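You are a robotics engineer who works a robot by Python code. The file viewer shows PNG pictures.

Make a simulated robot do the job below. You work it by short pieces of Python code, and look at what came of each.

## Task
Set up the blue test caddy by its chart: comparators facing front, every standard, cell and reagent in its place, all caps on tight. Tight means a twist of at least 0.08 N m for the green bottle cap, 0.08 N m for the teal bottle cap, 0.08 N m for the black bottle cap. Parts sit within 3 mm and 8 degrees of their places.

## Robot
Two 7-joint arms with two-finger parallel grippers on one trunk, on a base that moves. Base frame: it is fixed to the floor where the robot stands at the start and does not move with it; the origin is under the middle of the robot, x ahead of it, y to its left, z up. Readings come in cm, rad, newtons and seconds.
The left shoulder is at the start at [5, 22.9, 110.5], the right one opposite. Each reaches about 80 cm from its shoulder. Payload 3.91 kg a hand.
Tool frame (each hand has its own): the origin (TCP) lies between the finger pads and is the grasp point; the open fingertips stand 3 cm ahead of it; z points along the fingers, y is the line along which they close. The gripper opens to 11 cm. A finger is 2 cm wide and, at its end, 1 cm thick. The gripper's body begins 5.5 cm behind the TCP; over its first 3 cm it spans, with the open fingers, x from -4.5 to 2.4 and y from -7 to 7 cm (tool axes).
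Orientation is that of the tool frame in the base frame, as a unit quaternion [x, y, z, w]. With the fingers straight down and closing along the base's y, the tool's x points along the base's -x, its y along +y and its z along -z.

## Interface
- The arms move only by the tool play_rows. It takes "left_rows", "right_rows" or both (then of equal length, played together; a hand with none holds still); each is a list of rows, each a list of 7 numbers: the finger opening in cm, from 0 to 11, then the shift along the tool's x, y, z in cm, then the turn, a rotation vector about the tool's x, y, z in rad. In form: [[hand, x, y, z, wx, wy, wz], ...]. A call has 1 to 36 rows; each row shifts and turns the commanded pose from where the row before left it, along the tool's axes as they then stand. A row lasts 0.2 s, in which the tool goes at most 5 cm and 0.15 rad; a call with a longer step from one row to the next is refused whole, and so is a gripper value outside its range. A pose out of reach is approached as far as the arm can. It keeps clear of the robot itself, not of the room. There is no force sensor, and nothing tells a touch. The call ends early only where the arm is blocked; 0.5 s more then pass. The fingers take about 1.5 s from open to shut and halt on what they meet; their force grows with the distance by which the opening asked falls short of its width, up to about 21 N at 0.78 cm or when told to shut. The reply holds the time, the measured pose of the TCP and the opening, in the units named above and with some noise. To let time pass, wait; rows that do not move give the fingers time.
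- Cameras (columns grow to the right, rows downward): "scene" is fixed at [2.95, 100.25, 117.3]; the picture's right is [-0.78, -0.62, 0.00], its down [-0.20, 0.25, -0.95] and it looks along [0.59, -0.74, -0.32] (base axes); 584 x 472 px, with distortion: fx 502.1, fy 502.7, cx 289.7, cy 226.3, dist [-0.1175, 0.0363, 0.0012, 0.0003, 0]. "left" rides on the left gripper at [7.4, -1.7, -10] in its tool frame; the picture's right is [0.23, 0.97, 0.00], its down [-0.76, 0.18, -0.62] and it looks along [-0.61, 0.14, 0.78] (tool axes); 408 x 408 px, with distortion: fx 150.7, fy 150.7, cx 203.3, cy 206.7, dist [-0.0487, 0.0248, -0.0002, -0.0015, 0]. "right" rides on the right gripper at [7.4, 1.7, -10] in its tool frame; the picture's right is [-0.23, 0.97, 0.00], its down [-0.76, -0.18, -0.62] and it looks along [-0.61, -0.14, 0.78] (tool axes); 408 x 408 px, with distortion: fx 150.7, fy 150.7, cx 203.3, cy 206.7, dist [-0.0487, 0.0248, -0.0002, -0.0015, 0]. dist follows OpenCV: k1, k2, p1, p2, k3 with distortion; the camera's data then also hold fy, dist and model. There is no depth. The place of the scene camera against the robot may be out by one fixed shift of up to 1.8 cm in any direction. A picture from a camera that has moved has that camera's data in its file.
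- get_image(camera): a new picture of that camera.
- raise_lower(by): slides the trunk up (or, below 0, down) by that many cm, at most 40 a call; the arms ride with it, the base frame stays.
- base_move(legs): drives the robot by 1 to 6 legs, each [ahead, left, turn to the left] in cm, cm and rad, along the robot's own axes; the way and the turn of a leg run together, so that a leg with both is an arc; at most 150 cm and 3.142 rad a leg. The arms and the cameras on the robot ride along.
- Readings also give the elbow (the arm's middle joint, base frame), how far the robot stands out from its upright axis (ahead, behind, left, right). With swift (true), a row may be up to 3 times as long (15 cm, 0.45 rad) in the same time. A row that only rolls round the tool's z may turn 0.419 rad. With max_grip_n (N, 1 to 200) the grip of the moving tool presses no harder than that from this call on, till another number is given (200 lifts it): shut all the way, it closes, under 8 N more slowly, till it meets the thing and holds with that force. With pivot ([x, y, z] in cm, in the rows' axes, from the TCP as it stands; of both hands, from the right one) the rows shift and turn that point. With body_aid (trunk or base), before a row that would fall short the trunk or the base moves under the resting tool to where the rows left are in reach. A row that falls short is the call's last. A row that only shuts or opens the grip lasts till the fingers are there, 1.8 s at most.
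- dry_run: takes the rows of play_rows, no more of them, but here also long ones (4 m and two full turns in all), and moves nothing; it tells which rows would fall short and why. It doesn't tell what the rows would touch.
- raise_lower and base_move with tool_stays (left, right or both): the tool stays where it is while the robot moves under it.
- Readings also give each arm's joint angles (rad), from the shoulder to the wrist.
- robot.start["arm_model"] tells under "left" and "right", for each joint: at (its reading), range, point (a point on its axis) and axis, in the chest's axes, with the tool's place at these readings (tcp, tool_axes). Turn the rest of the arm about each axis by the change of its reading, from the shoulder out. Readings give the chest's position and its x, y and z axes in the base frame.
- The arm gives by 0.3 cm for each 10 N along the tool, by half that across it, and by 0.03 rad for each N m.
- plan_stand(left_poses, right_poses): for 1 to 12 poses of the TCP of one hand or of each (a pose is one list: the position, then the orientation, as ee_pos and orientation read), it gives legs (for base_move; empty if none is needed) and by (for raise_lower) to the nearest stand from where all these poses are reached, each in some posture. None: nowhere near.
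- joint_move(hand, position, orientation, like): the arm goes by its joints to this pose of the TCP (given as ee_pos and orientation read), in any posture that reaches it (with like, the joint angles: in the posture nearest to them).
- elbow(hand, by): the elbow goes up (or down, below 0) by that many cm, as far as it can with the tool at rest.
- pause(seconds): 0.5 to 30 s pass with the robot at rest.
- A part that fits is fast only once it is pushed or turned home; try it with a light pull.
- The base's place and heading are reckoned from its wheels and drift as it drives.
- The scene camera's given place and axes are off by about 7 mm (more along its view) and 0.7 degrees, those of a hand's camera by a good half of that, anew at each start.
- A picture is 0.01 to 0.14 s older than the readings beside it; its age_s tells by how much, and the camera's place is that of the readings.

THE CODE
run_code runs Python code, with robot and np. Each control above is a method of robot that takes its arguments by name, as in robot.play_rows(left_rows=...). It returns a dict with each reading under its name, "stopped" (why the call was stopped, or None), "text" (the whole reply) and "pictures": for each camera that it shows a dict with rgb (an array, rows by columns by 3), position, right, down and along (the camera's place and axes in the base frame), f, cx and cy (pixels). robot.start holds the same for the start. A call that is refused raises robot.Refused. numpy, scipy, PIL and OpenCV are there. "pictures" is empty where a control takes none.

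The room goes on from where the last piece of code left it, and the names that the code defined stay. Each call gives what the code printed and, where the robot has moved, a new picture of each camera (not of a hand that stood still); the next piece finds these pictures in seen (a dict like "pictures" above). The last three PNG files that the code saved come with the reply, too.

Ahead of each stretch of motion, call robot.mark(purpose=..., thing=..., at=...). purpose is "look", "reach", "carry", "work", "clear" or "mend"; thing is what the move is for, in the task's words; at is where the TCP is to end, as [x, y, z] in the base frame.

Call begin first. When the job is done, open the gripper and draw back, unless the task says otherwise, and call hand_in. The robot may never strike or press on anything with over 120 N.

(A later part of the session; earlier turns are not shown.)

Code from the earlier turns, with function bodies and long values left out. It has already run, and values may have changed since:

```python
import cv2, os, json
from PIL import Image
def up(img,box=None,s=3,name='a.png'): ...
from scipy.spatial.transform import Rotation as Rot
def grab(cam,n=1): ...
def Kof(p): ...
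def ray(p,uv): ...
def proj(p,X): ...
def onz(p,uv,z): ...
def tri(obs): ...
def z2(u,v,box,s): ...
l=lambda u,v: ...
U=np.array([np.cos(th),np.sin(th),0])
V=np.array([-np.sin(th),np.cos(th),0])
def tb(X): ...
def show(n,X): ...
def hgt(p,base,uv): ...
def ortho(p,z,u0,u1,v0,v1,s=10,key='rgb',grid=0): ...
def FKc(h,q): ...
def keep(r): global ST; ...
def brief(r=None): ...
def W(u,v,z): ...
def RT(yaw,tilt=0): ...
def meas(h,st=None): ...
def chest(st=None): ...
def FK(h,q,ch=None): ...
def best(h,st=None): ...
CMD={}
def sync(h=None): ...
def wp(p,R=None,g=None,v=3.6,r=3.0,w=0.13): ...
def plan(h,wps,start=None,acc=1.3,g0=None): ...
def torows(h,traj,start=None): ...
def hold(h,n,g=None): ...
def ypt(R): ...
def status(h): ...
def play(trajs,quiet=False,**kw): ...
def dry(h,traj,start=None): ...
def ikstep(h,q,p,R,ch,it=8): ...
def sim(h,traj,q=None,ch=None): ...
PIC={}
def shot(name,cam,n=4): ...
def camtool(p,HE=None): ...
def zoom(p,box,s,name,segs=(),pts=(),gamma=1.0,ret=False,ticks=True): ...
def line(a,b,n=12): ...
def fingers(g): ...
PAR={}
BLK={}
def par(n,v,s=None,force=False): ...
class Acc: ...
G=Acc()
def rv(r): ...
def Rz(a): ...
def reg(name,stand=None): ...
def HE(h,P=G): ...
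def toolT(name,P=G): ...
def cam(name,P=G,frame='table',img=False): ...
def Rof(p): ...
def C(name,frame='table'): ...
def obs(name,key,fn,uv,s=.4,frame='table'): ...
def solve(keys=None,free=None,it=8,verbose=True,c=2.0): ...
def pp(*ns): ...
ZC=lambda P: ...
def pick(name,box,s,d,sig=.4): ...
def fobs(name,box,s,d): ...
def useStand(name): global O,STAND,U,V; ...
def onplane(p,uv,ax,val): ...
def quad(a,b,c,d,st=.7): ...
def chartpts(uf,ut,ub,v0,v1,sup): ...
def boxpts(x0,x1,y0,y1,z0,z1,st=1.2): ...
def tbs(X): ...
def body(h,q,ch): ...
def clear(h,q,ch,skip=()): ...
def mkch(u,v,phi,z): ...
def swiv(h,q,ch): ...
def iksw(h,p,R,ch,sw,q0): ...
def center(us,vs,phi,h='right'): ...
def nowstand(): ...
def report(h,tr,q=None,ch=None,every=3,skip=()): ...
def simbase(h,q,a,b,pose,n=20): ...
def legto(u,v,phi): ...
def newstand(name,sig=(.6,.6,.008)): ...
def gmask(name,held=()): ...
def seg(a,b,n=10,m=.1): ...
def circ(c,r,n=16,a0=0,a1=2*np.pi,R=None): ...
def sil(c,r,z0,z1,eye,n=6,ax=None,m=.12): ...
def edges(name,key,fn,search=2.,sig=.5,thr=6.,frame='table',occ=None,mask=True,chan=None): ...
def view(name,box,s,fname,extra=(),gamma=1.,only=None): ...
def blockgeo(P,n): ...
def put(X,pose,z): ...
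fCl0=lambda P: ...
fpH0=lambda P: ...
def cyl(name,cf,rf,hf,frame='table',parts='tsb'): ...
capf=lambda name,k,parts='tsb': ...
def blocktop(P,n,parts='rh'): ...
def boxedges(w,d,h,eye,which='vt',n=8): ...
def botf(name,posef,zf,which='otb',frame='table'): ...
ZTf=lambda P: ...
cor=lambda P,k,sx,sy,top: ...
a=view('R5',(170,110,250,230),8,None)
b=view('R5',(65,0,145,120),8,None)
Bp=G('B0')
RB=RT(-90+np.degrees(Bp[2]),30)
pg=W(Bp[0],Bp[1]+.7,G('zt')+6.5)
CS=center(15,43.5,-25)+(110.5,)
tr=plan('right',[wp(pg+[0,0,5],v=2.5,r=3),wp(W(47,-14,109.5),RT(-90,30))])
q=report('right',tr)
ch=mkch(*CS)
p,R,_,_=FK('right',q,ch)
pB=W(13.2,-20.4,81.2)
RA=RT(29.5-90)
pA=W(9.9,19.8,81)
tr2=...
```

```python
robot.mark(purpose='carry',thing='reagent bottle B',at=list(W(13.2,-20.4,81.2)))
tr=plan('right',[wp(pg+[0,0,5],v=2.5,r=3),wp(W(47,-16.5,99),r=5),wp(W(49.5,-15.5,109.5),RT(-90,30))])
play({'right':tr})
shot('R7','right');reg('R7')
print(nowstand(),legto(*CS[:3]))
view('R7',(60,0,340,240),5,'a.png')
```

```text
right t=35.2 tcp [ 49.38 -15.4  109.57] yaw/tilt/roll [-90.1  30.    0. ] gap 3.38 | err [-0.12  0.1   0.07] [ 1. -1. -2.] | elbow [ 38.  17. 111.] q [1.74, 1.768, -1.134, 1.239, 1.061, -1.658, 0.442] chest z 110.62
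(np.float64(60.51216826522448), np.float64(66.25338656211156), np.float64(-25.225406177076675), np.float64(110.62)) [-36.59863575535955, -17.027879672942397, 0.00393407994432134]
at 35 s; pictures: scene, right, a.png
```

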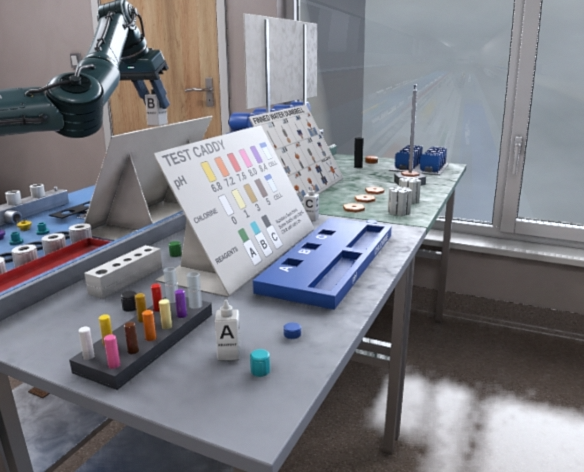

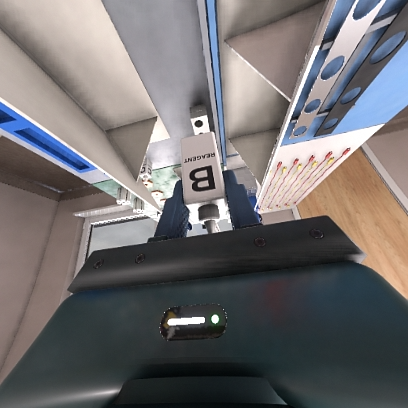

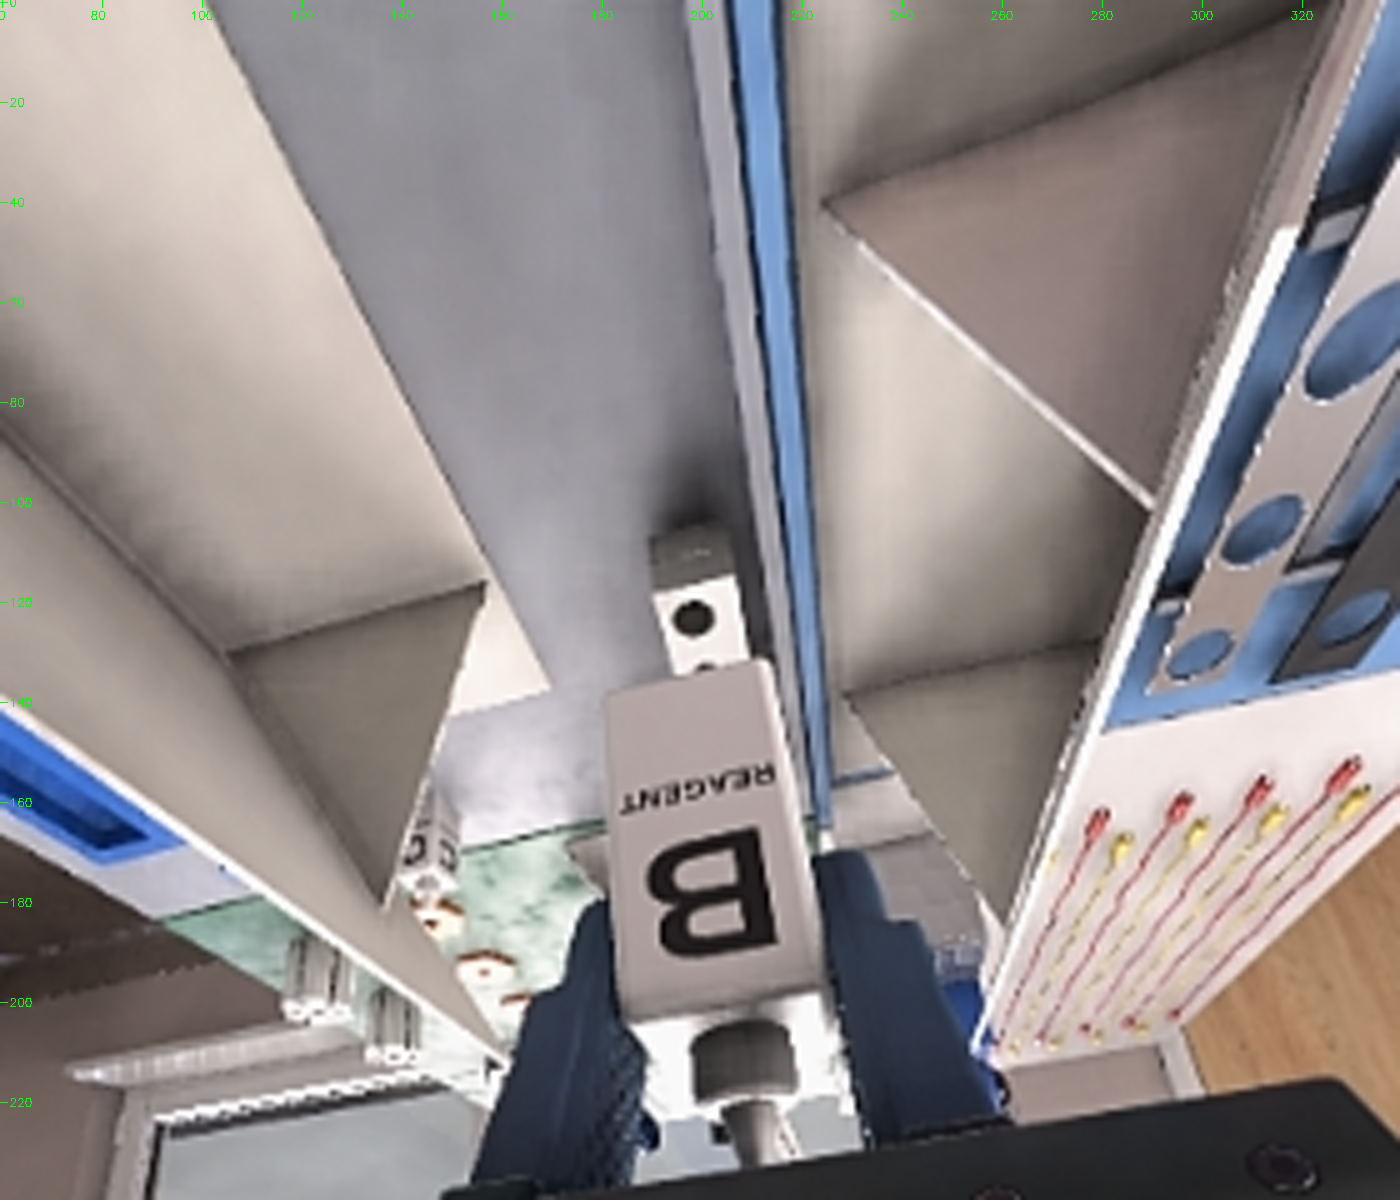

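```python
lg=legto(CS[0],CS[1],nowstand()[2]);lg[2]=0.
r=keep(robot.base_move(legs=[lg]));print(r['stopped'],nowstand());newstand('stand3');sync();status('right')
shot('R8','right');reg('R8');shot('S3','scene');reg('S3','stand0')
def caddy(P,parts='osp'):
    z=ZC(P);D,L,_=P('cad');sl=P('slot');pk=P('pock');o=[]
    def rect(u0,u1,v0,v1,n1,n2,m=.12): return [seg([u0,v0,z],[u1,v0,z],n1,m),seg([u0,v1,z],[u1,v1,z],n1,m),seg([u0,v0,z],[u0,v1,z],n2,m/2 if n2>8 else m),seg([u1,v0,z],[u1,v1,z],n2,m/2 if n2>8 else m)]
    if 'o' in parts: o+=rect(0,D,0,-L,12,30,.06)
    if 's' in parts: o+=rect(sl[0],sl[1],sl[2],sl[3],5,16,.15)+rect(sl[0],sl[1],sl[4],sl[5],5,14,.15)
    for k,c in enumerate('ABC'):
        if 'p' in parts or c in parts: o+=rect(pk[0]-pk[4]/2,pk[0]+pk[4]/2,pk[1+k]-pk[4]/2,pk[1+k]+pk[4]/2,5,5,.18)
    return np.concatenate(o)
PAR['pock']['v'][4]=3.6;PAR['pock']['m'][4]=3.6
view('R8',(80,0,340,240),5,'a.png',extra=[(caddy(G),'table')])
```

```text
None (np.float64(20.095944402284974), np.float64(66.24119391025604), np.float64(-25.132139998059102), np.float64(110.53))
right t=37.8 tcp [  9.2  -15.41 109.58] yaw/tilt/roll [-90.1  30.1  -0.1] gap 3.38 | err [0. 0. 0.] [0. 0. 0.] | elbow [ -2.  18. 111.] q [1.74, 1.768, -1.134, 1.241, 1.061, -1.656, 0.443] chest z 110.53
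at 38 s; pictures: scene, right, left, a.png
```

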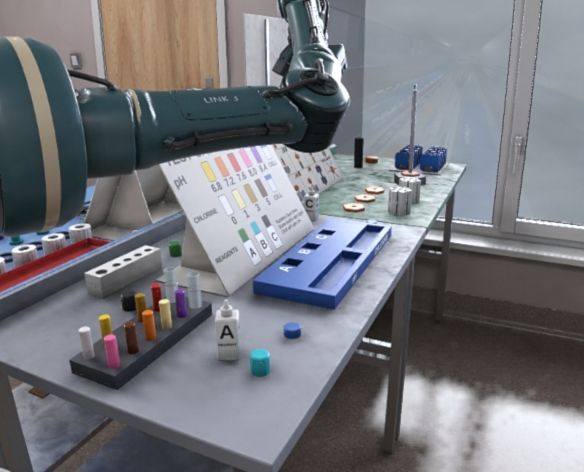

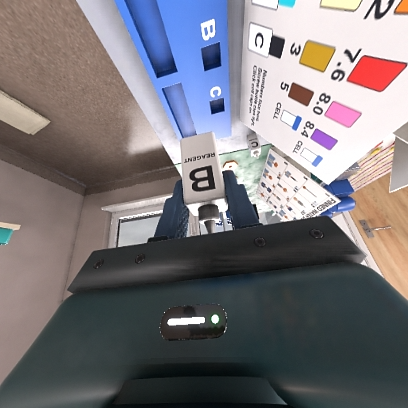

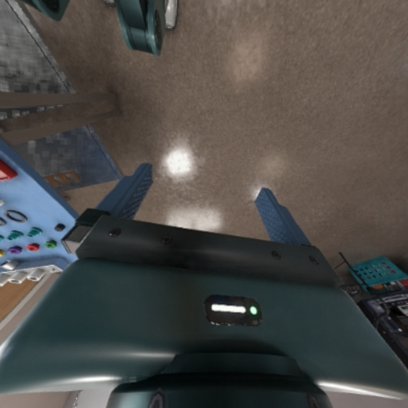

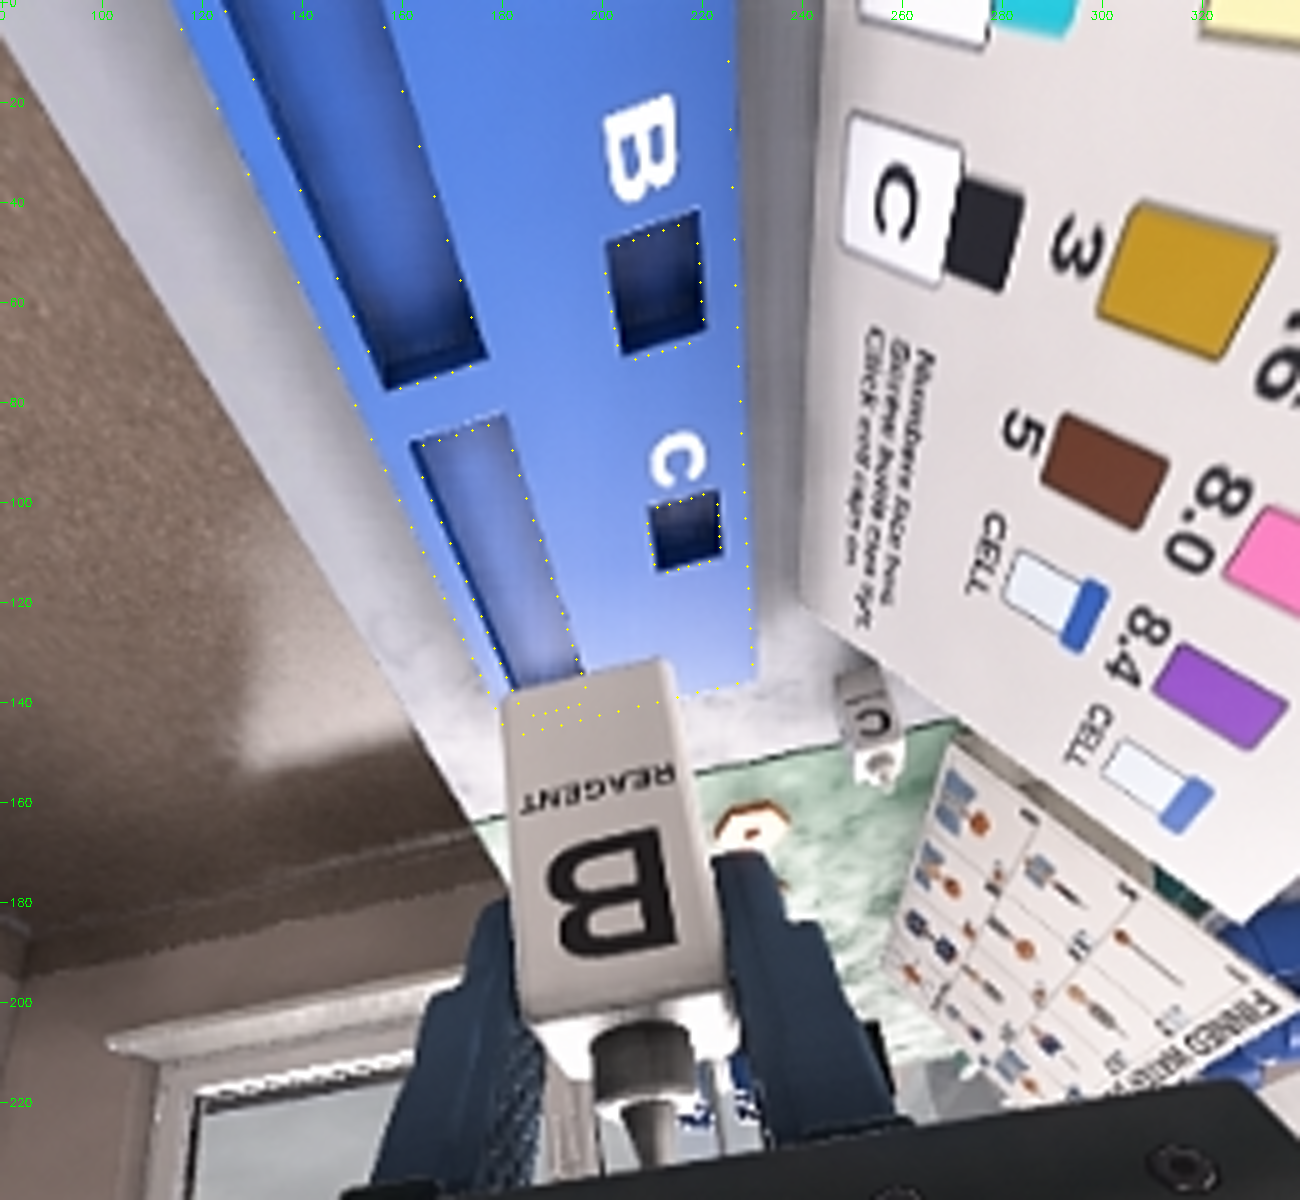

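```python
def polymask(name,X,frame='tool',dil=2):
    m=np.zeros(PIC[name]['rgb'].shape[:2],np.uint8);q=proj(cam(name,G,frame),X)
    cv2.fillConvexPoly(m,cv2.convexHull(np.round(q).astype(np.int32)),1)
    return cv2.dilate(m,np.ones((2*dil+1,2*dil+1),np.uint8))
# held thing: its base centre in tool axes and a small turn about its nominal attitude
HELD={}
def held(key,h,t,R,s=(.2,.03,.2,.003,.02,.003)):
    HELD[key]=(h,R);par(key,np.r_[t,0,0,0],s,force=True)
def heldT(key,P=G):
    v=P(key);return v[:3],rv(v[3:])@HELD[key][1]
def hput(X,key,P): t,R=heldT(key,P);return X@R.T+t
def RTt(yaw,tilt=0):
    "tool attitude in table axes"
    return np.stack([U,V,[0,0,1]])@RT(yaw,tilt)
def cube(w,d,z0,z1): return np.array([[x,y,z] for x in (-w/2,w/2) for y in (-d/2,d/2) for z in (z0,z1)])
par('brad',.25,.1)
def hbot(key,name,which='ob'):
    t,R=heldT(key);eye=R.T@(cam(name,G,'tool')['position']-t);k=int(np.argmax([eye[1],-eye[0],-eye[1],eye[0]]));Q=Rz(k*np.pi/2)
    def f(P):
        w,h=P('bot')[:2];w=w/2;r=P('brad');t,R=heldT(key,P);e=Q.T@R.T@(cam(name,P,'tool')['position']-t);o=[]
        for s_ in (-1,1):
            c=np.array([s_*(w-r),w-r,0]);o.append(sil(c,r,0,h*.55,e,8).reshape(2,8,2,3)[0 if s_>0 else 1])
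        o.append(seg([-w,w,0],[w,w,0],8,.12));o.append(seg([-w,w,h],[w,w,h],6,.15))
        return hput(np.concatenate(o)@Q.T,key,P)
    return f
tt,Rt=toolT('R6');held('hB','right',Rt.T@(np.array([*G('B0')[:2],G('zt')])-tt)*[1,0,1],RTt(-90,30).T)
print(G('hB'))
PAR['bot']['m'][0]=3.39;PAR['bot']['s'][0]=.02
occ=polymask('R8',hput(cube(3.5,3.5,0,7),'hB',G))
for it,sr in enumerate((2.5,1.5,1.2)):
    edges('R8','cad',caddy,sr,occ=occ,thr=8)
    edges('S1','cad',caddy,sr*.7,thr=10,sig=.6)
    edges('L0','cad',caddy,sr*.7,thr=6,sig=.6)
    edges('R2','cad',caddy,sr*.7,thr=10,sig=.8)
    for n in ('R7','R8'): edges(n,'hB',hbot('hB',n),sr,frame='tool',thr=6,mask=False)
    solve(it=4,verbose=it==2)
pp('he_right','he_left','stand3','zt','cad','slot','pock','bot','brad','hB');useStand('stand3')
view('R8',(110,0,260,230),5,'a.png')
def hover(key,pos,yaw=0.):
    "tool pose (base frame) that puts the held thing's base at pos (table axes), upright, at this yaw"
    t,R=heldT(key);Rt=Rz(yaw)@R.T;M=np.stack([U,V,[0,0,1]],1)
    return W(*(np.array(pos)-Rt@t)),M@Rt
p,R=hover('hB',[G('pock')[0],G('pock')[2],ZC(G)+2.5]);print(tb(p),ypt(R))
tr=plan('right',[wp(p+[0,0,6],R,r=4),wp(p,v=2.5)]);report('right',tr,every=20)
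```

```text
[2.61 0.   6.06 0.   0.   0.  ]
rms 0.59 worst [('L0:cFRt', 2.2), ('S1:rFRb', 1.6), ('R2:sF0', 1.4), ('S0:sB0', 1.3), ('R2:cBLb', 1.3), ('L0:cFLt', 1.3), ('R2:chBL', 1.2), ('R1:clNR', 1.1)]
he_right     [-0.158 -0.257  0.077 -0.001  0.001 -0.002] +- [0.046 0.022 0.088 0.001 0.001 0.001]
he_left      [ 0.064 -0.431 -0.33  -0.004 -0.004  0.009] +- [0.06  0.059 0.102 0.003 0.003 0.002]
stand3       [47.004 31.927  0.243] +- [0.084 0.119 0.002]
zt           [74.] +- [0.105]
cad          [16.486 41.932  2.709] +- [0.043 0.132 0.039]
slot         [  1.396   5.963  -1.515 -21.496 -23.586 -40.435] +- [0.023 0.027 0.054 0.083 0.084 0.138]
pock         [ 13.222 -10.991 -21.003 -31.042   3.545] +- [0.038 0.075 0.084 0.099 0.029]
bot          [3.357 6.892 9.315 0.85  1.1  ] +- [ 0.014  0.033  0.099 50.    50.   ]
brad         [0.262] +- [0.083]
hB           [ 2.603  0.018  5.999  0.    -0.004  0.   ] +- [0.048 0.018 0.122 0.003 0.013 0.003]
[ 13.2  -20.28  85.71] (np.float64(-89.9907500419295), np.float64(29.78615964306199), np.float64(0.002873262429198268))
  10 [ 13.2 -20.3  85.7] [ 1.51  1.65 -1.83  1.05  1.42 -0.86  0.66] 0.0 (7.6, 'grip/chart') [  1.  15. 110.]
  min clearance (7.6, 'grip/chart') max err 0.0
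at 38 s; pictures: a.png
```

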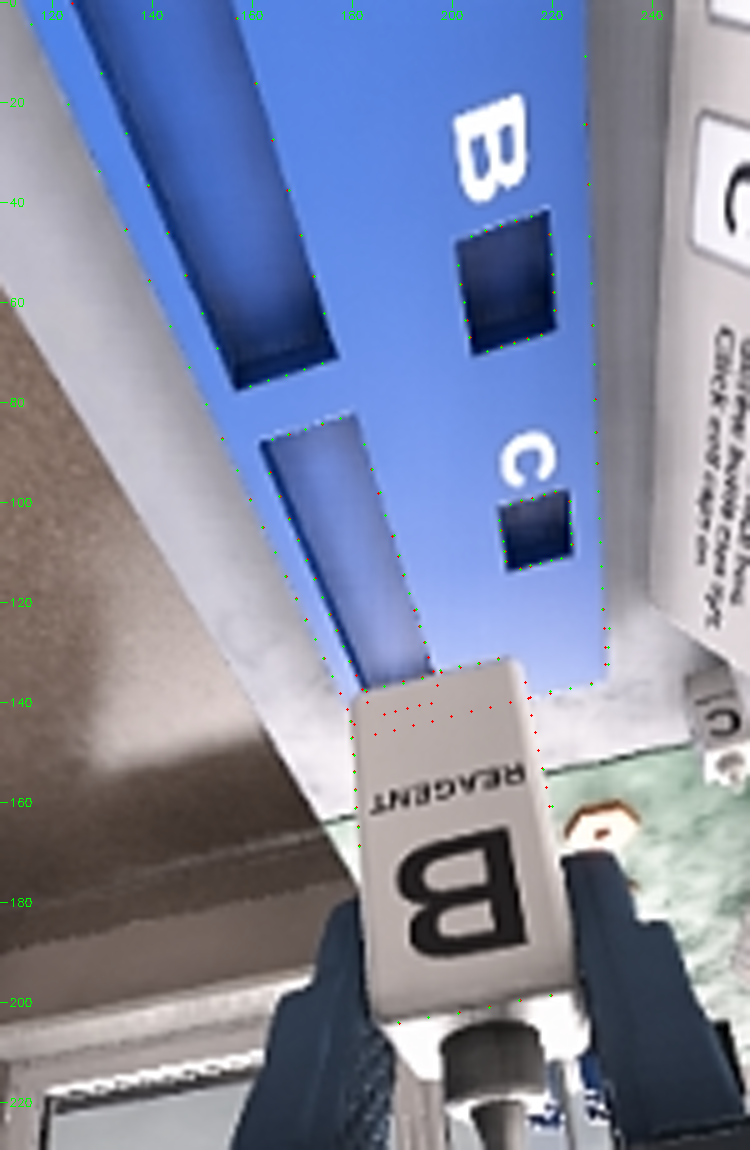

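```python
play({'right':tr})
shot('R9','right');reg('R9');shot('S4','scene');reg('S4','stand0')
occ=polymask('R9',hput(cube(3.5,3.5,0,7),'hB',G))
for it,sr in enumerate((2.5,1.5)):
    edges('R9','cad',caddy,sr,occ=occ,thr=8)
    edges('R9','hB',hbot('hB','R9'),sr,frame='tool',thr=6,mask=False)
    solve(it=4,verbose=it==1)
pp('he_right','stand3','n_R8','n_R9','zt','cad','slot','pock','bot','hB');useStand('stand3')
def heldW(key,name,P=G):
    tt,Rt=toolT(name,P);t,R=heldT(key,P);return tt+Rt@t,Rt@R
b,Rb=heldW('hB','R9');print('bottle base',b,np.degrees(Rot.from_matrix(Rb).as_rotvec()))
view('R9',(90,20,300,230),6,'a.png');zoom(PIC['S4'],(260,170,380,290),9,'b.png')
```

```text
right t=40.4 tcp [ 13.19 -20.32  85.68] yaw/tilt/roll [-90.1  30.    0.1] gap 3.38 | err [-0.02 -0.04 -0.03] [-4. -2. -2.] | elbow [  1.  16. 110.] q [1.426, 1.655, -1.766, 1.052, 1.428, -0.841, 0.667] chest z 110.51
code23:35: RuntimeWarning: invalid value encountered in cast
  ai=np.clip(np.round(a).astype(int),0,[W_-1,H_-1])
rms 0.6 worst [('L0:cFRt', 2.2), ('S1:rFRb', 1.6), ('R2:sF0', 1.4), ('S0:sB0', 1.4), ('R2:cBLb', 1.3), ('L0:cFLt', 1.3), ('R2:chBL', 1.2), ('R1:clNR', 1.1)]
he_right     [-0.142 -0.255  0.064 -0.001  0.002 -0.002] +- [0.044 0.021 0.087 0.001 0.001 0.001]
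stand3       [46.991 31.972  0.243] +- [0.063 0.095 0.002]
n_R8         [-0.007  0.019 -0.008  0.     0.     0.   ] +- [0.04  0.042 0.045 0.001 0.001 0.001]
n_R9         [ 0.006 -0.02  -0.028 -0.    -0.     0.   ] +- [0.04  0.041 0.037 0.001 0.001 0.001]
zt           [74.052] +- [0.096]
cad          [16.472 41.923  2.72 ] +- [0.04  0.126 0.038]
slot         [  1.386   5.974  -1.512 -21.509 -23.564 -40.428] +- [0.019 0.022 0.053 0.072 0.075 0.133]
pock         [ 13.204 -10.978 -20.999 -31.031   3.569] +- [0.033 0.061 0.072 0.092 0.023]
bot          [3.355 6.882 9.307 0.85  1.1  ] +- [ 0.014  0.032  0.099 50.    50.   ]
hB           [ 2.615  0.016  5.988 -0.    -0.001  0.001] +- [0.046 0.017 0.118 0.003 0.012 0.003]
bottle base [ 13.22 -21.12  79.16] [-0.14 -0.11 -0.09]
at 40 s; pictures: scene, right, a.png, b.png
```

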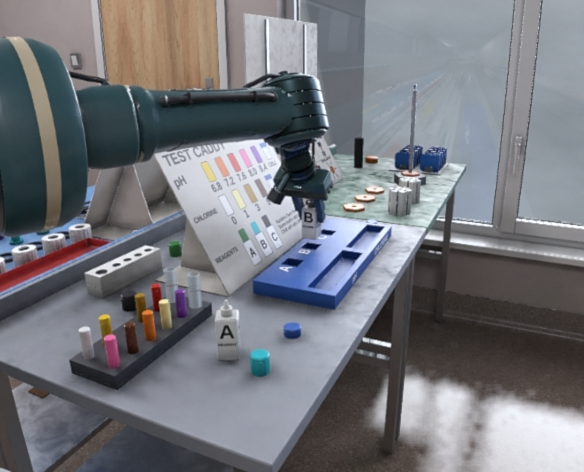

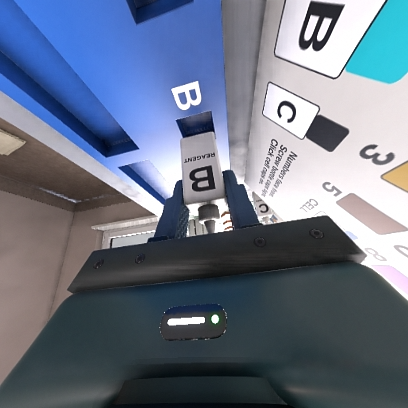

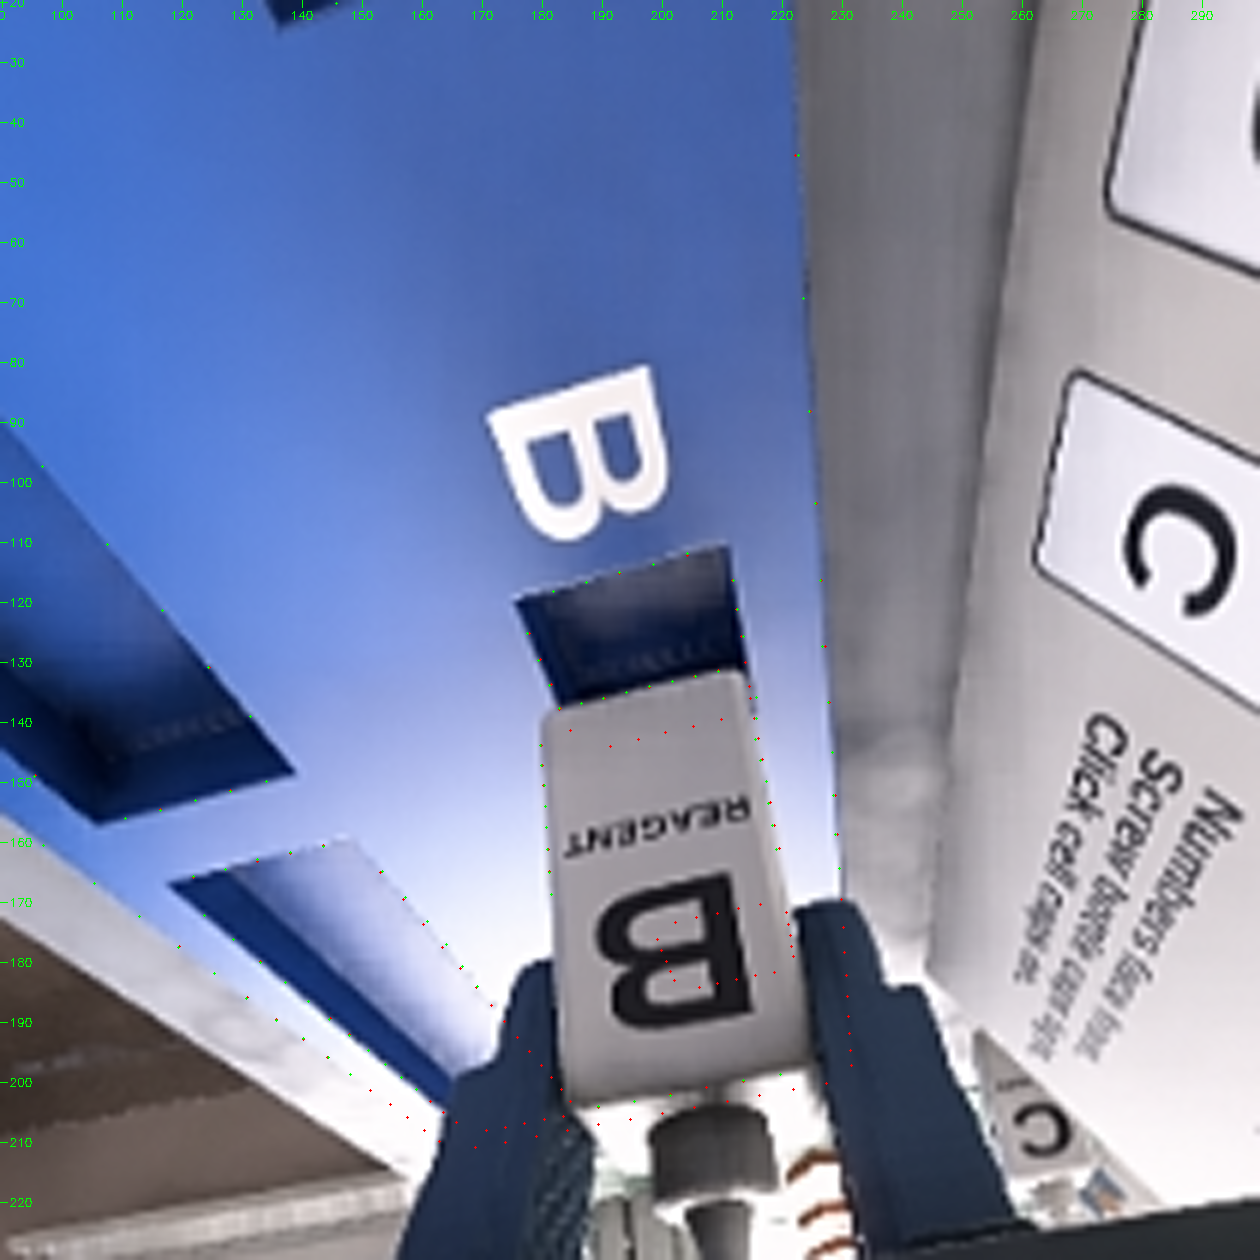

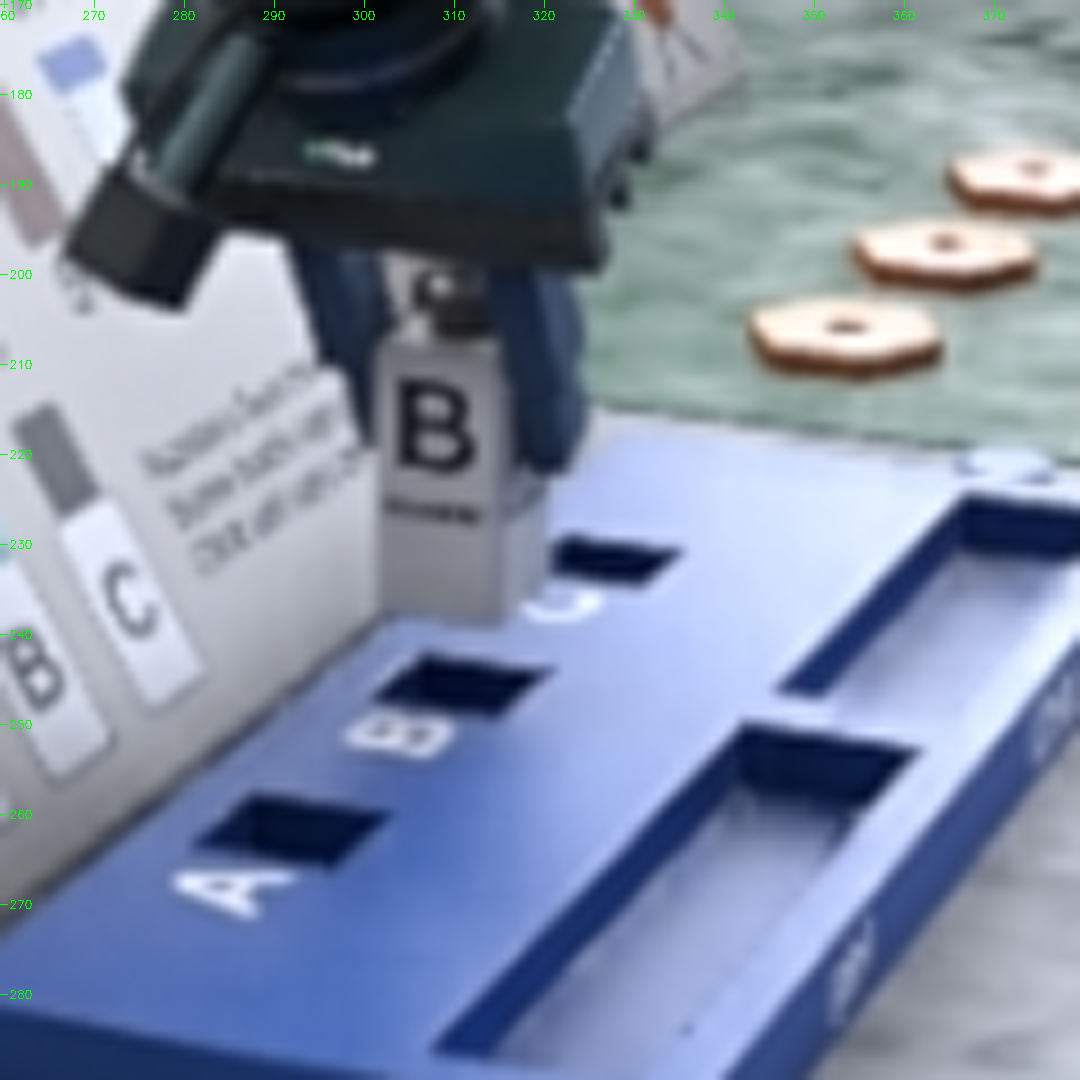

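```python
def tie(key,name,posf,s=(.15,.05,.03)):
    BLK['tie:'+key]=lambda P:(heldW(key,name,P)[0]-np.array(posf(P)))/np.array(s)
tie('hB','R6',lambda P:[*P('B0')[:2],P('zt')])
edges('R6','hB',hbot('hB','R6'),1.5,frame='tool',thr=5,mask=False)
solve(it=4);pp('he_right','zt','cad','pock','hB');useStand('stand3')
b,Rb=heldW('hB','R9');print('bottle base',b,np.degrees(Rot.from_matrix(Rb).as_rotvec()))
zoom(PIC['R9'],(90,105,225,165),10,'a.png',gamma=.45,segs=[line([1.4,-21.5,ZC(G)-d],[6,-21.5,ZC(G)-d]) for d in (1.5,2.0)]+[line([11.4,-22.8,ZC(G)-d],[15,-22.8,ZC(G)-d]) for d in (1.5,2.0)]) if False else None
zoom(C('R9'),(90,105,225,165),10,'a.png',gamma=.45,segs=[line([1.4,-21.5,ZC(G)-d],[2.4,-21.5,ZC(G)-d]) for d in (1.,1.5,2.0)]+[line([11.4,-22.8,ZC(G)-d],[12.2,-22.8,ZC(G)-d]) for d in (1.,1.5,2.0,2.5)])
zoom(C('R8'),(140,30,235,120),12,'b.png',gamma=.45,segs=[line([1.4,-21.5,ZC(G)-d],[2.4,-21.5,ZC(G)-d]) for d in (1.,1.5,2.0)]+[line([11.4,-22.8,ZC(G)-d],[12.2,-22.8,ZC(G)-d]) for d in (1.,1.5,2.0,2.5)])
```

```text
rms 0.6 worst [('L0:cFRt', 2.2), ('S1:rFRb', 1.6), ('S0:sB0', 1.4), ('R2:sF0', 1.4), ('L0:cFLt', 1.3), ('R2:cBLb', 1.3), ('R2:chBL', 1.2), ('S0:rFLt', 1.2)]
he_right     [-0.131 -0.253  0.035 -0.001  0.002 -0.003] +- [0.044 0.021 0.085 0.001 0.001 0.001]
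zt           [74.106] +- [0.086]
cad          [16.457 41.891  2.71 ] +- [0.039 0.124 0.037]
pock         [ 13.192 -10.972 -20.983 -31.006   3.566] +- [0.032 0.061 0.071 0.09  0.023]
hB           [2.609 0.01  6.043 0.    0.007 0.   ] +- [0.046 0.017 0.111 0.003 0.009 0.003]
bottle base [ 13.2  -21.18  79.13] [ 0.32 -0.08 -0.11]
at 40 s; pictures: a.png, b.png
```

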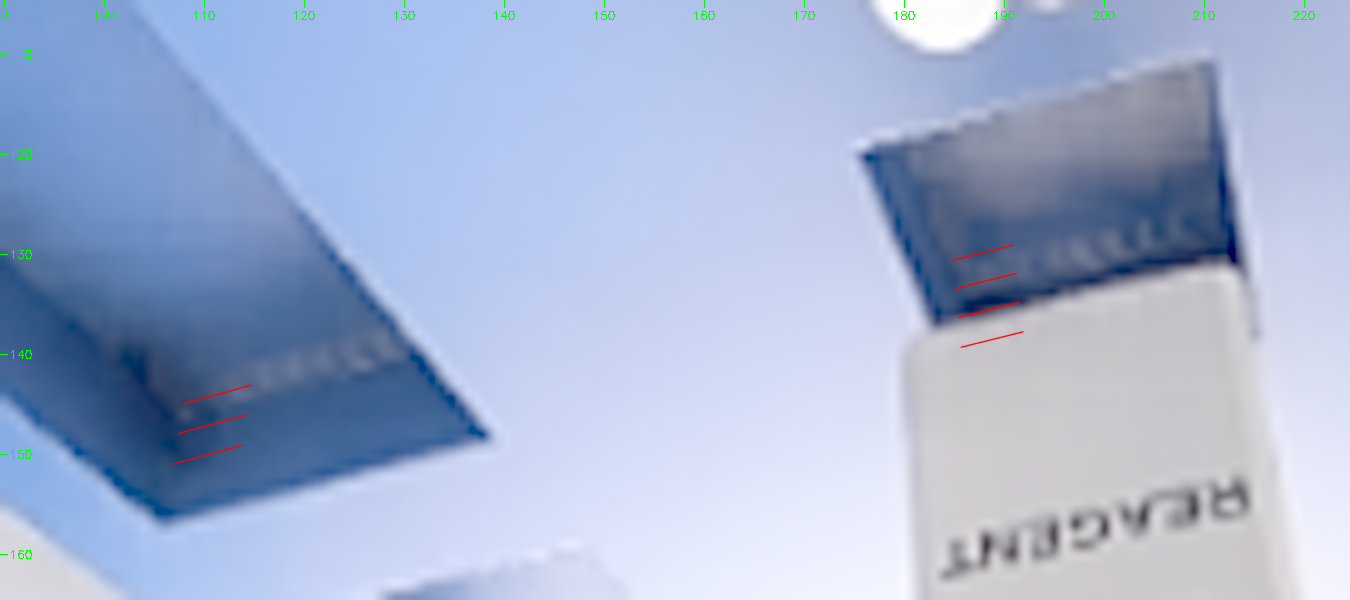

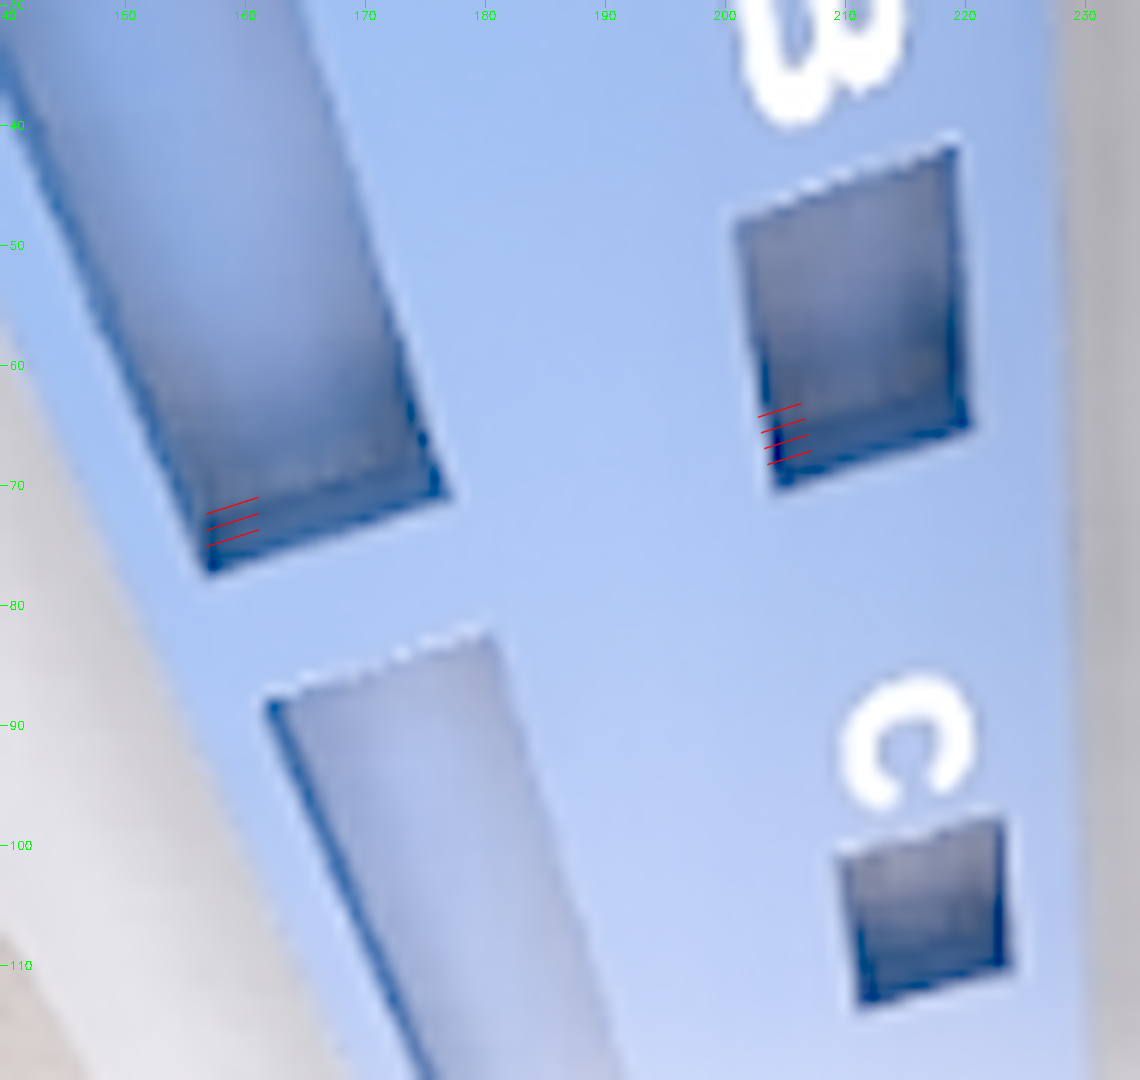

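```python
def M_(): return np.stack([U,V,[0,0,1]],1)
def corrected(key,name,pos,yaw=None):
    "commanded pose that takes the held base from where picture 'name' shows it to pos"
    h=HELD[key][0];b,Rb=heldW(key,name);pc,Rc=PIC[name]['cmd'][h];tt,Rt=toolT(name)
    D=np.eye(3)
    if yaw is not None: D=Rz(yaw)@Rb.T
    t2=np.array(pos)-D@(b-tt)
    return pc+M_()@(t2-tt),M_()@D@M_().T@Rc
tgt=np.array([G('pock')[0],G('pock')[2]-.02,ZC(G)])
p,R=corrected('hB','R9',tgt+[0,0,.8])
tr=plan('right',[wp(p,R,v=1.,r=.2),wp(p-[0,0,1.3],v=.6)])
play({'right':tr})
def check(name,camn,key,hf,occf,tie_=None,it=(2,1.3),extra=None):
    shot(name,camn);reg(name)
    occ=occf(name)
    for sr in it:
        edges(name,'cad',caddy,sr,occ=occ,thr=8)
        if extra: extra(name,sr,occ)
        solve([k for k in BLK if k.startswith(name+':')],free=['n_'+name],it=4,verbose=False)
    b,Rb=heldW(key,name);print('held base',b,np.degrees(Rot.from_matrix(Rb).as_rotvec()),'pose fix',G('n_'+name)[:3])
check('R10','right','hB',hbot,lambda n:polymask(n,hput(cube(3.5,3.5,0,7),'hB',G)))
view('R10',(130,90,270,230),8,'a.png',extra=[(hbot('hB','R10')(G),'tool')])
```

```text
right t=41.9 tcp [ 13.19 -20.19  82.88] yaw/tilt/roll [-90.1  30.   -0.1] gap 3.38 | err [ 0.   -0.01 -0.01] [-4.  1. -1.] | elbow [  2.  15. 110.] q [1.37, 1.623, -1.826, 1.028, 1.478, -0.749, 0.689] chest z 110.51
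held base [ 13.17 -20.99  76.31] [ 0.35  0.06 -0.05] pose fix [-0.02 -0.04 -0.04]
at 42 s; pictures: scene, right, a.png
```

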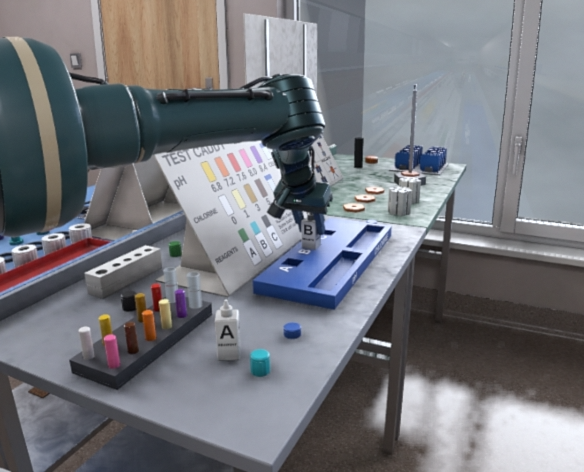

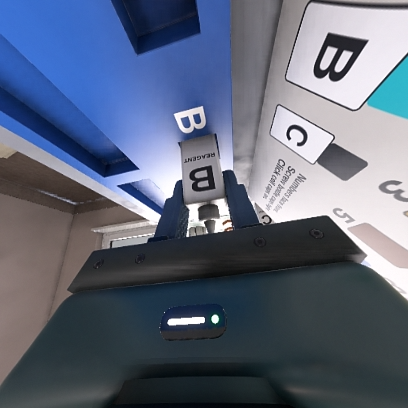

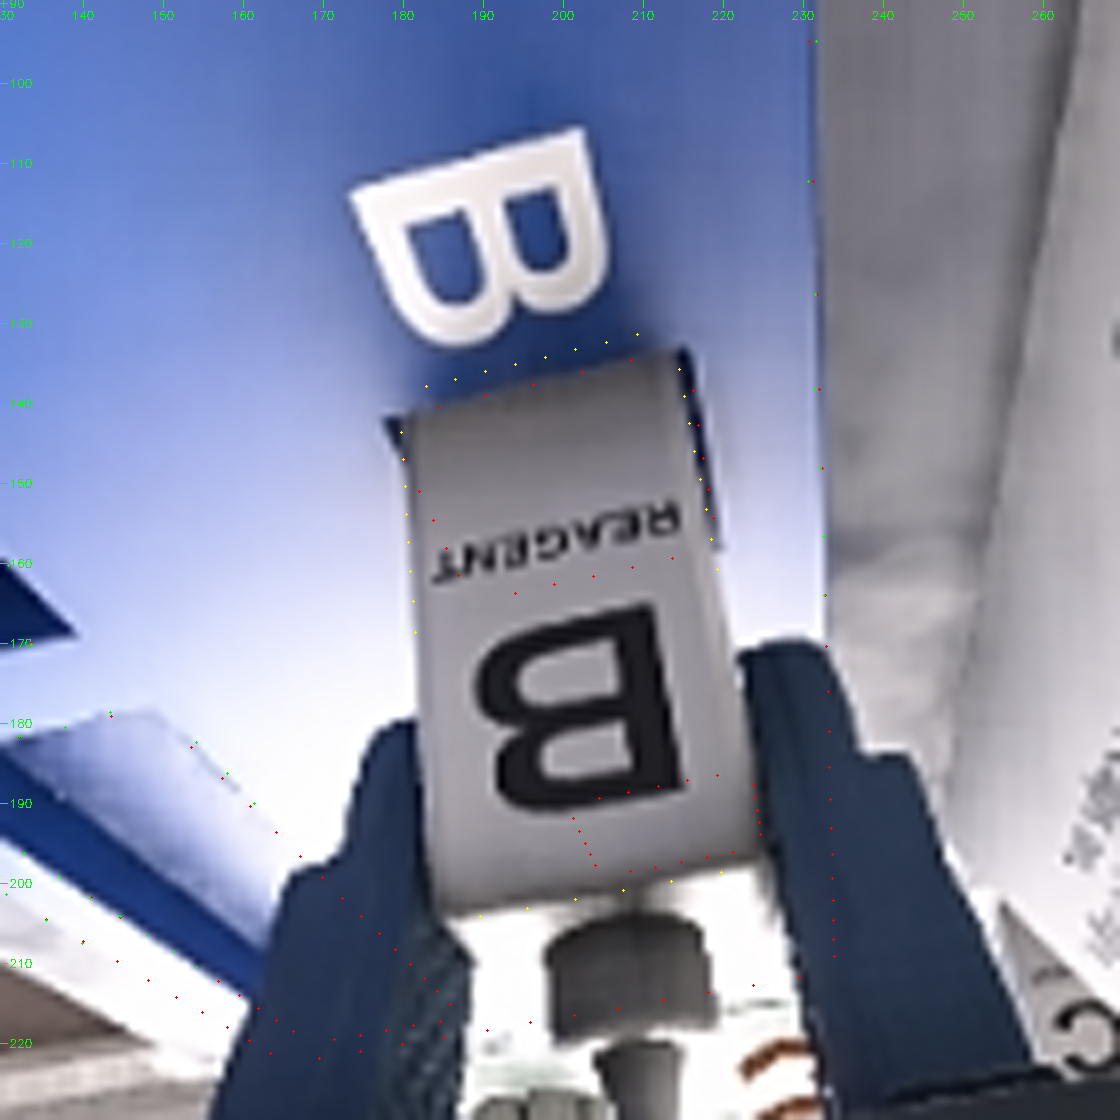

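```python
p,R=CMD['right'];p2=p-[0,0,1.4]
play({'right':plan('right',[wp(p2,v=.8)])})
shot('R11','right');reg('R11')
robot.mark(purpose='clear',thing='reagent bottle B',at=list(p2-R[:,2]*7))
play({'right':hold('right',1,5.5)+plan('right',[wp(p2-R[:,2]*7.5,g=5.5)])})
shot('R12','right');reg('R12')
Ap=G('A0');RA=RT(np.degrees(Ap[2])-90);pA=W(Ap[0],Ap[1],G('zt')+6.3)
robot.mark(purpose='reach',thing='reagent bottle A',at=list(pA))
tr=plan('right',[wp(W(10.5,14,89),RT(-65,4),r=5),wp(pA+[0,0,6.5],RA,v=2.5)]);report('right',tr,every=20);print(dry('right',tr+plan('right',[wp(pA)],start=tr[-1][:2])))
a=view('R11',(150,100,250,235),6,None,extra=[(hbot('hB','R11')(G),'tool')]);b=view('R12',(150,100,250,235),6,None);Image.fromarray(np.hstack([a,b])).save('a.png')
```

```text
right t=42.7 tcp [ 13.07 -20.22  81.89] yaw/tilt/roll [-90.   30.2  -0. ] gap 3.38 | err [-0.11 -0.04  0.39] [-7. -1. -0.] | elbow [  2.  15. 110.] q [1.342, 1.604, -1.85, 1.009, 1.506, -0.707, 0.695] chest z 110.72
right t=45.1 tcp [ 13.22 -16.52  88.  ] yaw/tilt/roll [-90.   29.8  -0.1] gap 5.45 | err [ 0.04 -0.07 -0.  ] [-1.  2.  0.] | elbow [ -3.  18. 111.] q [1.515, 1.798, -1.733, 1.318, 1.265, -0.97, 0.794] chest z 110.55
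  13 [10.  19.8 86.9] [ 1.4   2.49 -1.73  2.45  1.45 -1.3   0.57] 0.0 (19.7, 'grip/chart') [-15.  35. 114.]
  min clearance (8.9, 'grip/chart') max err 0.0
every row is in reach
at 45 s; pictures: scene, right, a.png
```

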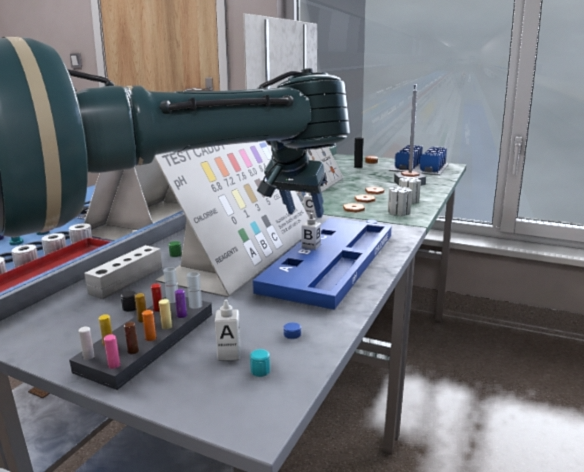

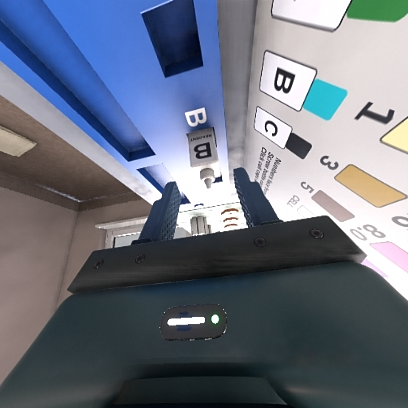

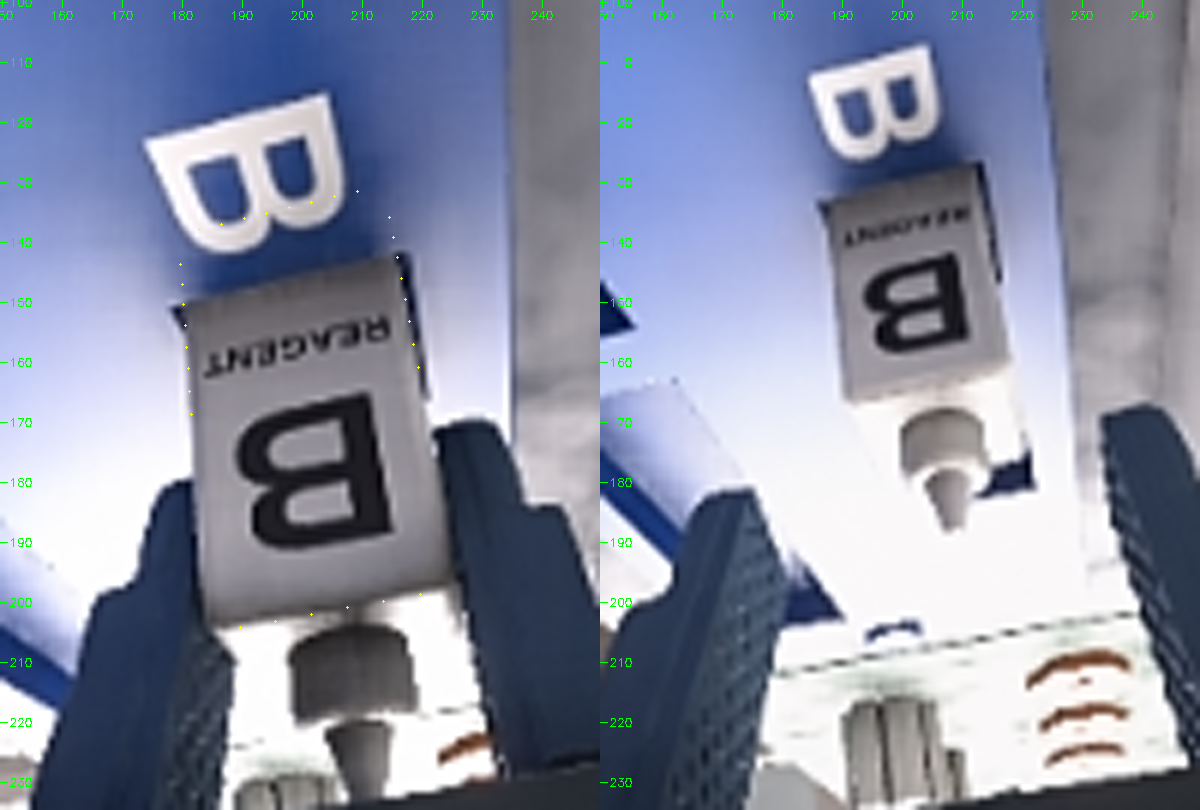

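```python
par('B1',[13.2,-21,0.],[.1,.1,.04]);par('zB1',75.3)
def pockbot(name,k,zk,which='ot'):
    f0=botf(name,lambda P:P(k),lambda P:P(zk),which)
    def f(P):
        X=f0(P);return X
    keep_=f0(G)[:,0,2]>ZC(G)+.4
    return lambda P:f0(P)[keep_]
for n in ('R11','R12'):
    occ=polymask(n,put(cube(3.5,3.5,1.6,9),G('B1'),G('zB1')),'table')
    for sr in (2,1.3):
        edges(n,'cad',caddy,sr,occ=occ,thr=8);solve([k for k in BLK if k.startswith(n+':')],free=['n_'+n],it=4,verbose=False)
for sr in (2,1.3):
    edges('R12','B1',pockbot('R12','B1','zB1'),sr);solve(it=3,verbose=False)
pp('B1','zB1','zt','cad','bot');print(ZC(G),heldW('hB','R11')[0])
zc=ZC(G)
a=zoom(C('R9'),(40,70,145,165),7,None,gamma=.45,segs=[line([1.39,-21.5,zc-d],[1.39,-17,zc-d]) for d in (1.5,2.0)])
b=zoom(C('R12'),(130,0,220,95),7,None,gamma=.45,segs=[line([11.4,-12.8,zc-d],[11.4,-11.5,zc-d]) for d in (1.5,2.0)]+[line([14.,-12.8,zc-d],[15,-12.8,zc-d]) for d in (1.5,2.0)])
Image.fromarray(np.hstack([a,b])).save('a.png')
zoom(PIC['R12'],(130,0,220,95),12,'b.png',gamma=.4)
```

```text
B1           [ 13.197 -20.933  -0.014] +- [0.051 0.086 0.027]
zB1          [75.449] +- [0.108]
zt           [74.133] +- [0.081]
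cad          [16.431 41.948  2.726] +- [0.034 0.116 0.036]
bot          [3.358 6.874 9.289 0.85  1.1  ] +- [ 0.013  0.03   0.098 50.    50.   ]
76.85955966216882 [ 13.14 -21.03  75.29]
at 45 s; pictures: a.png, b.png
```

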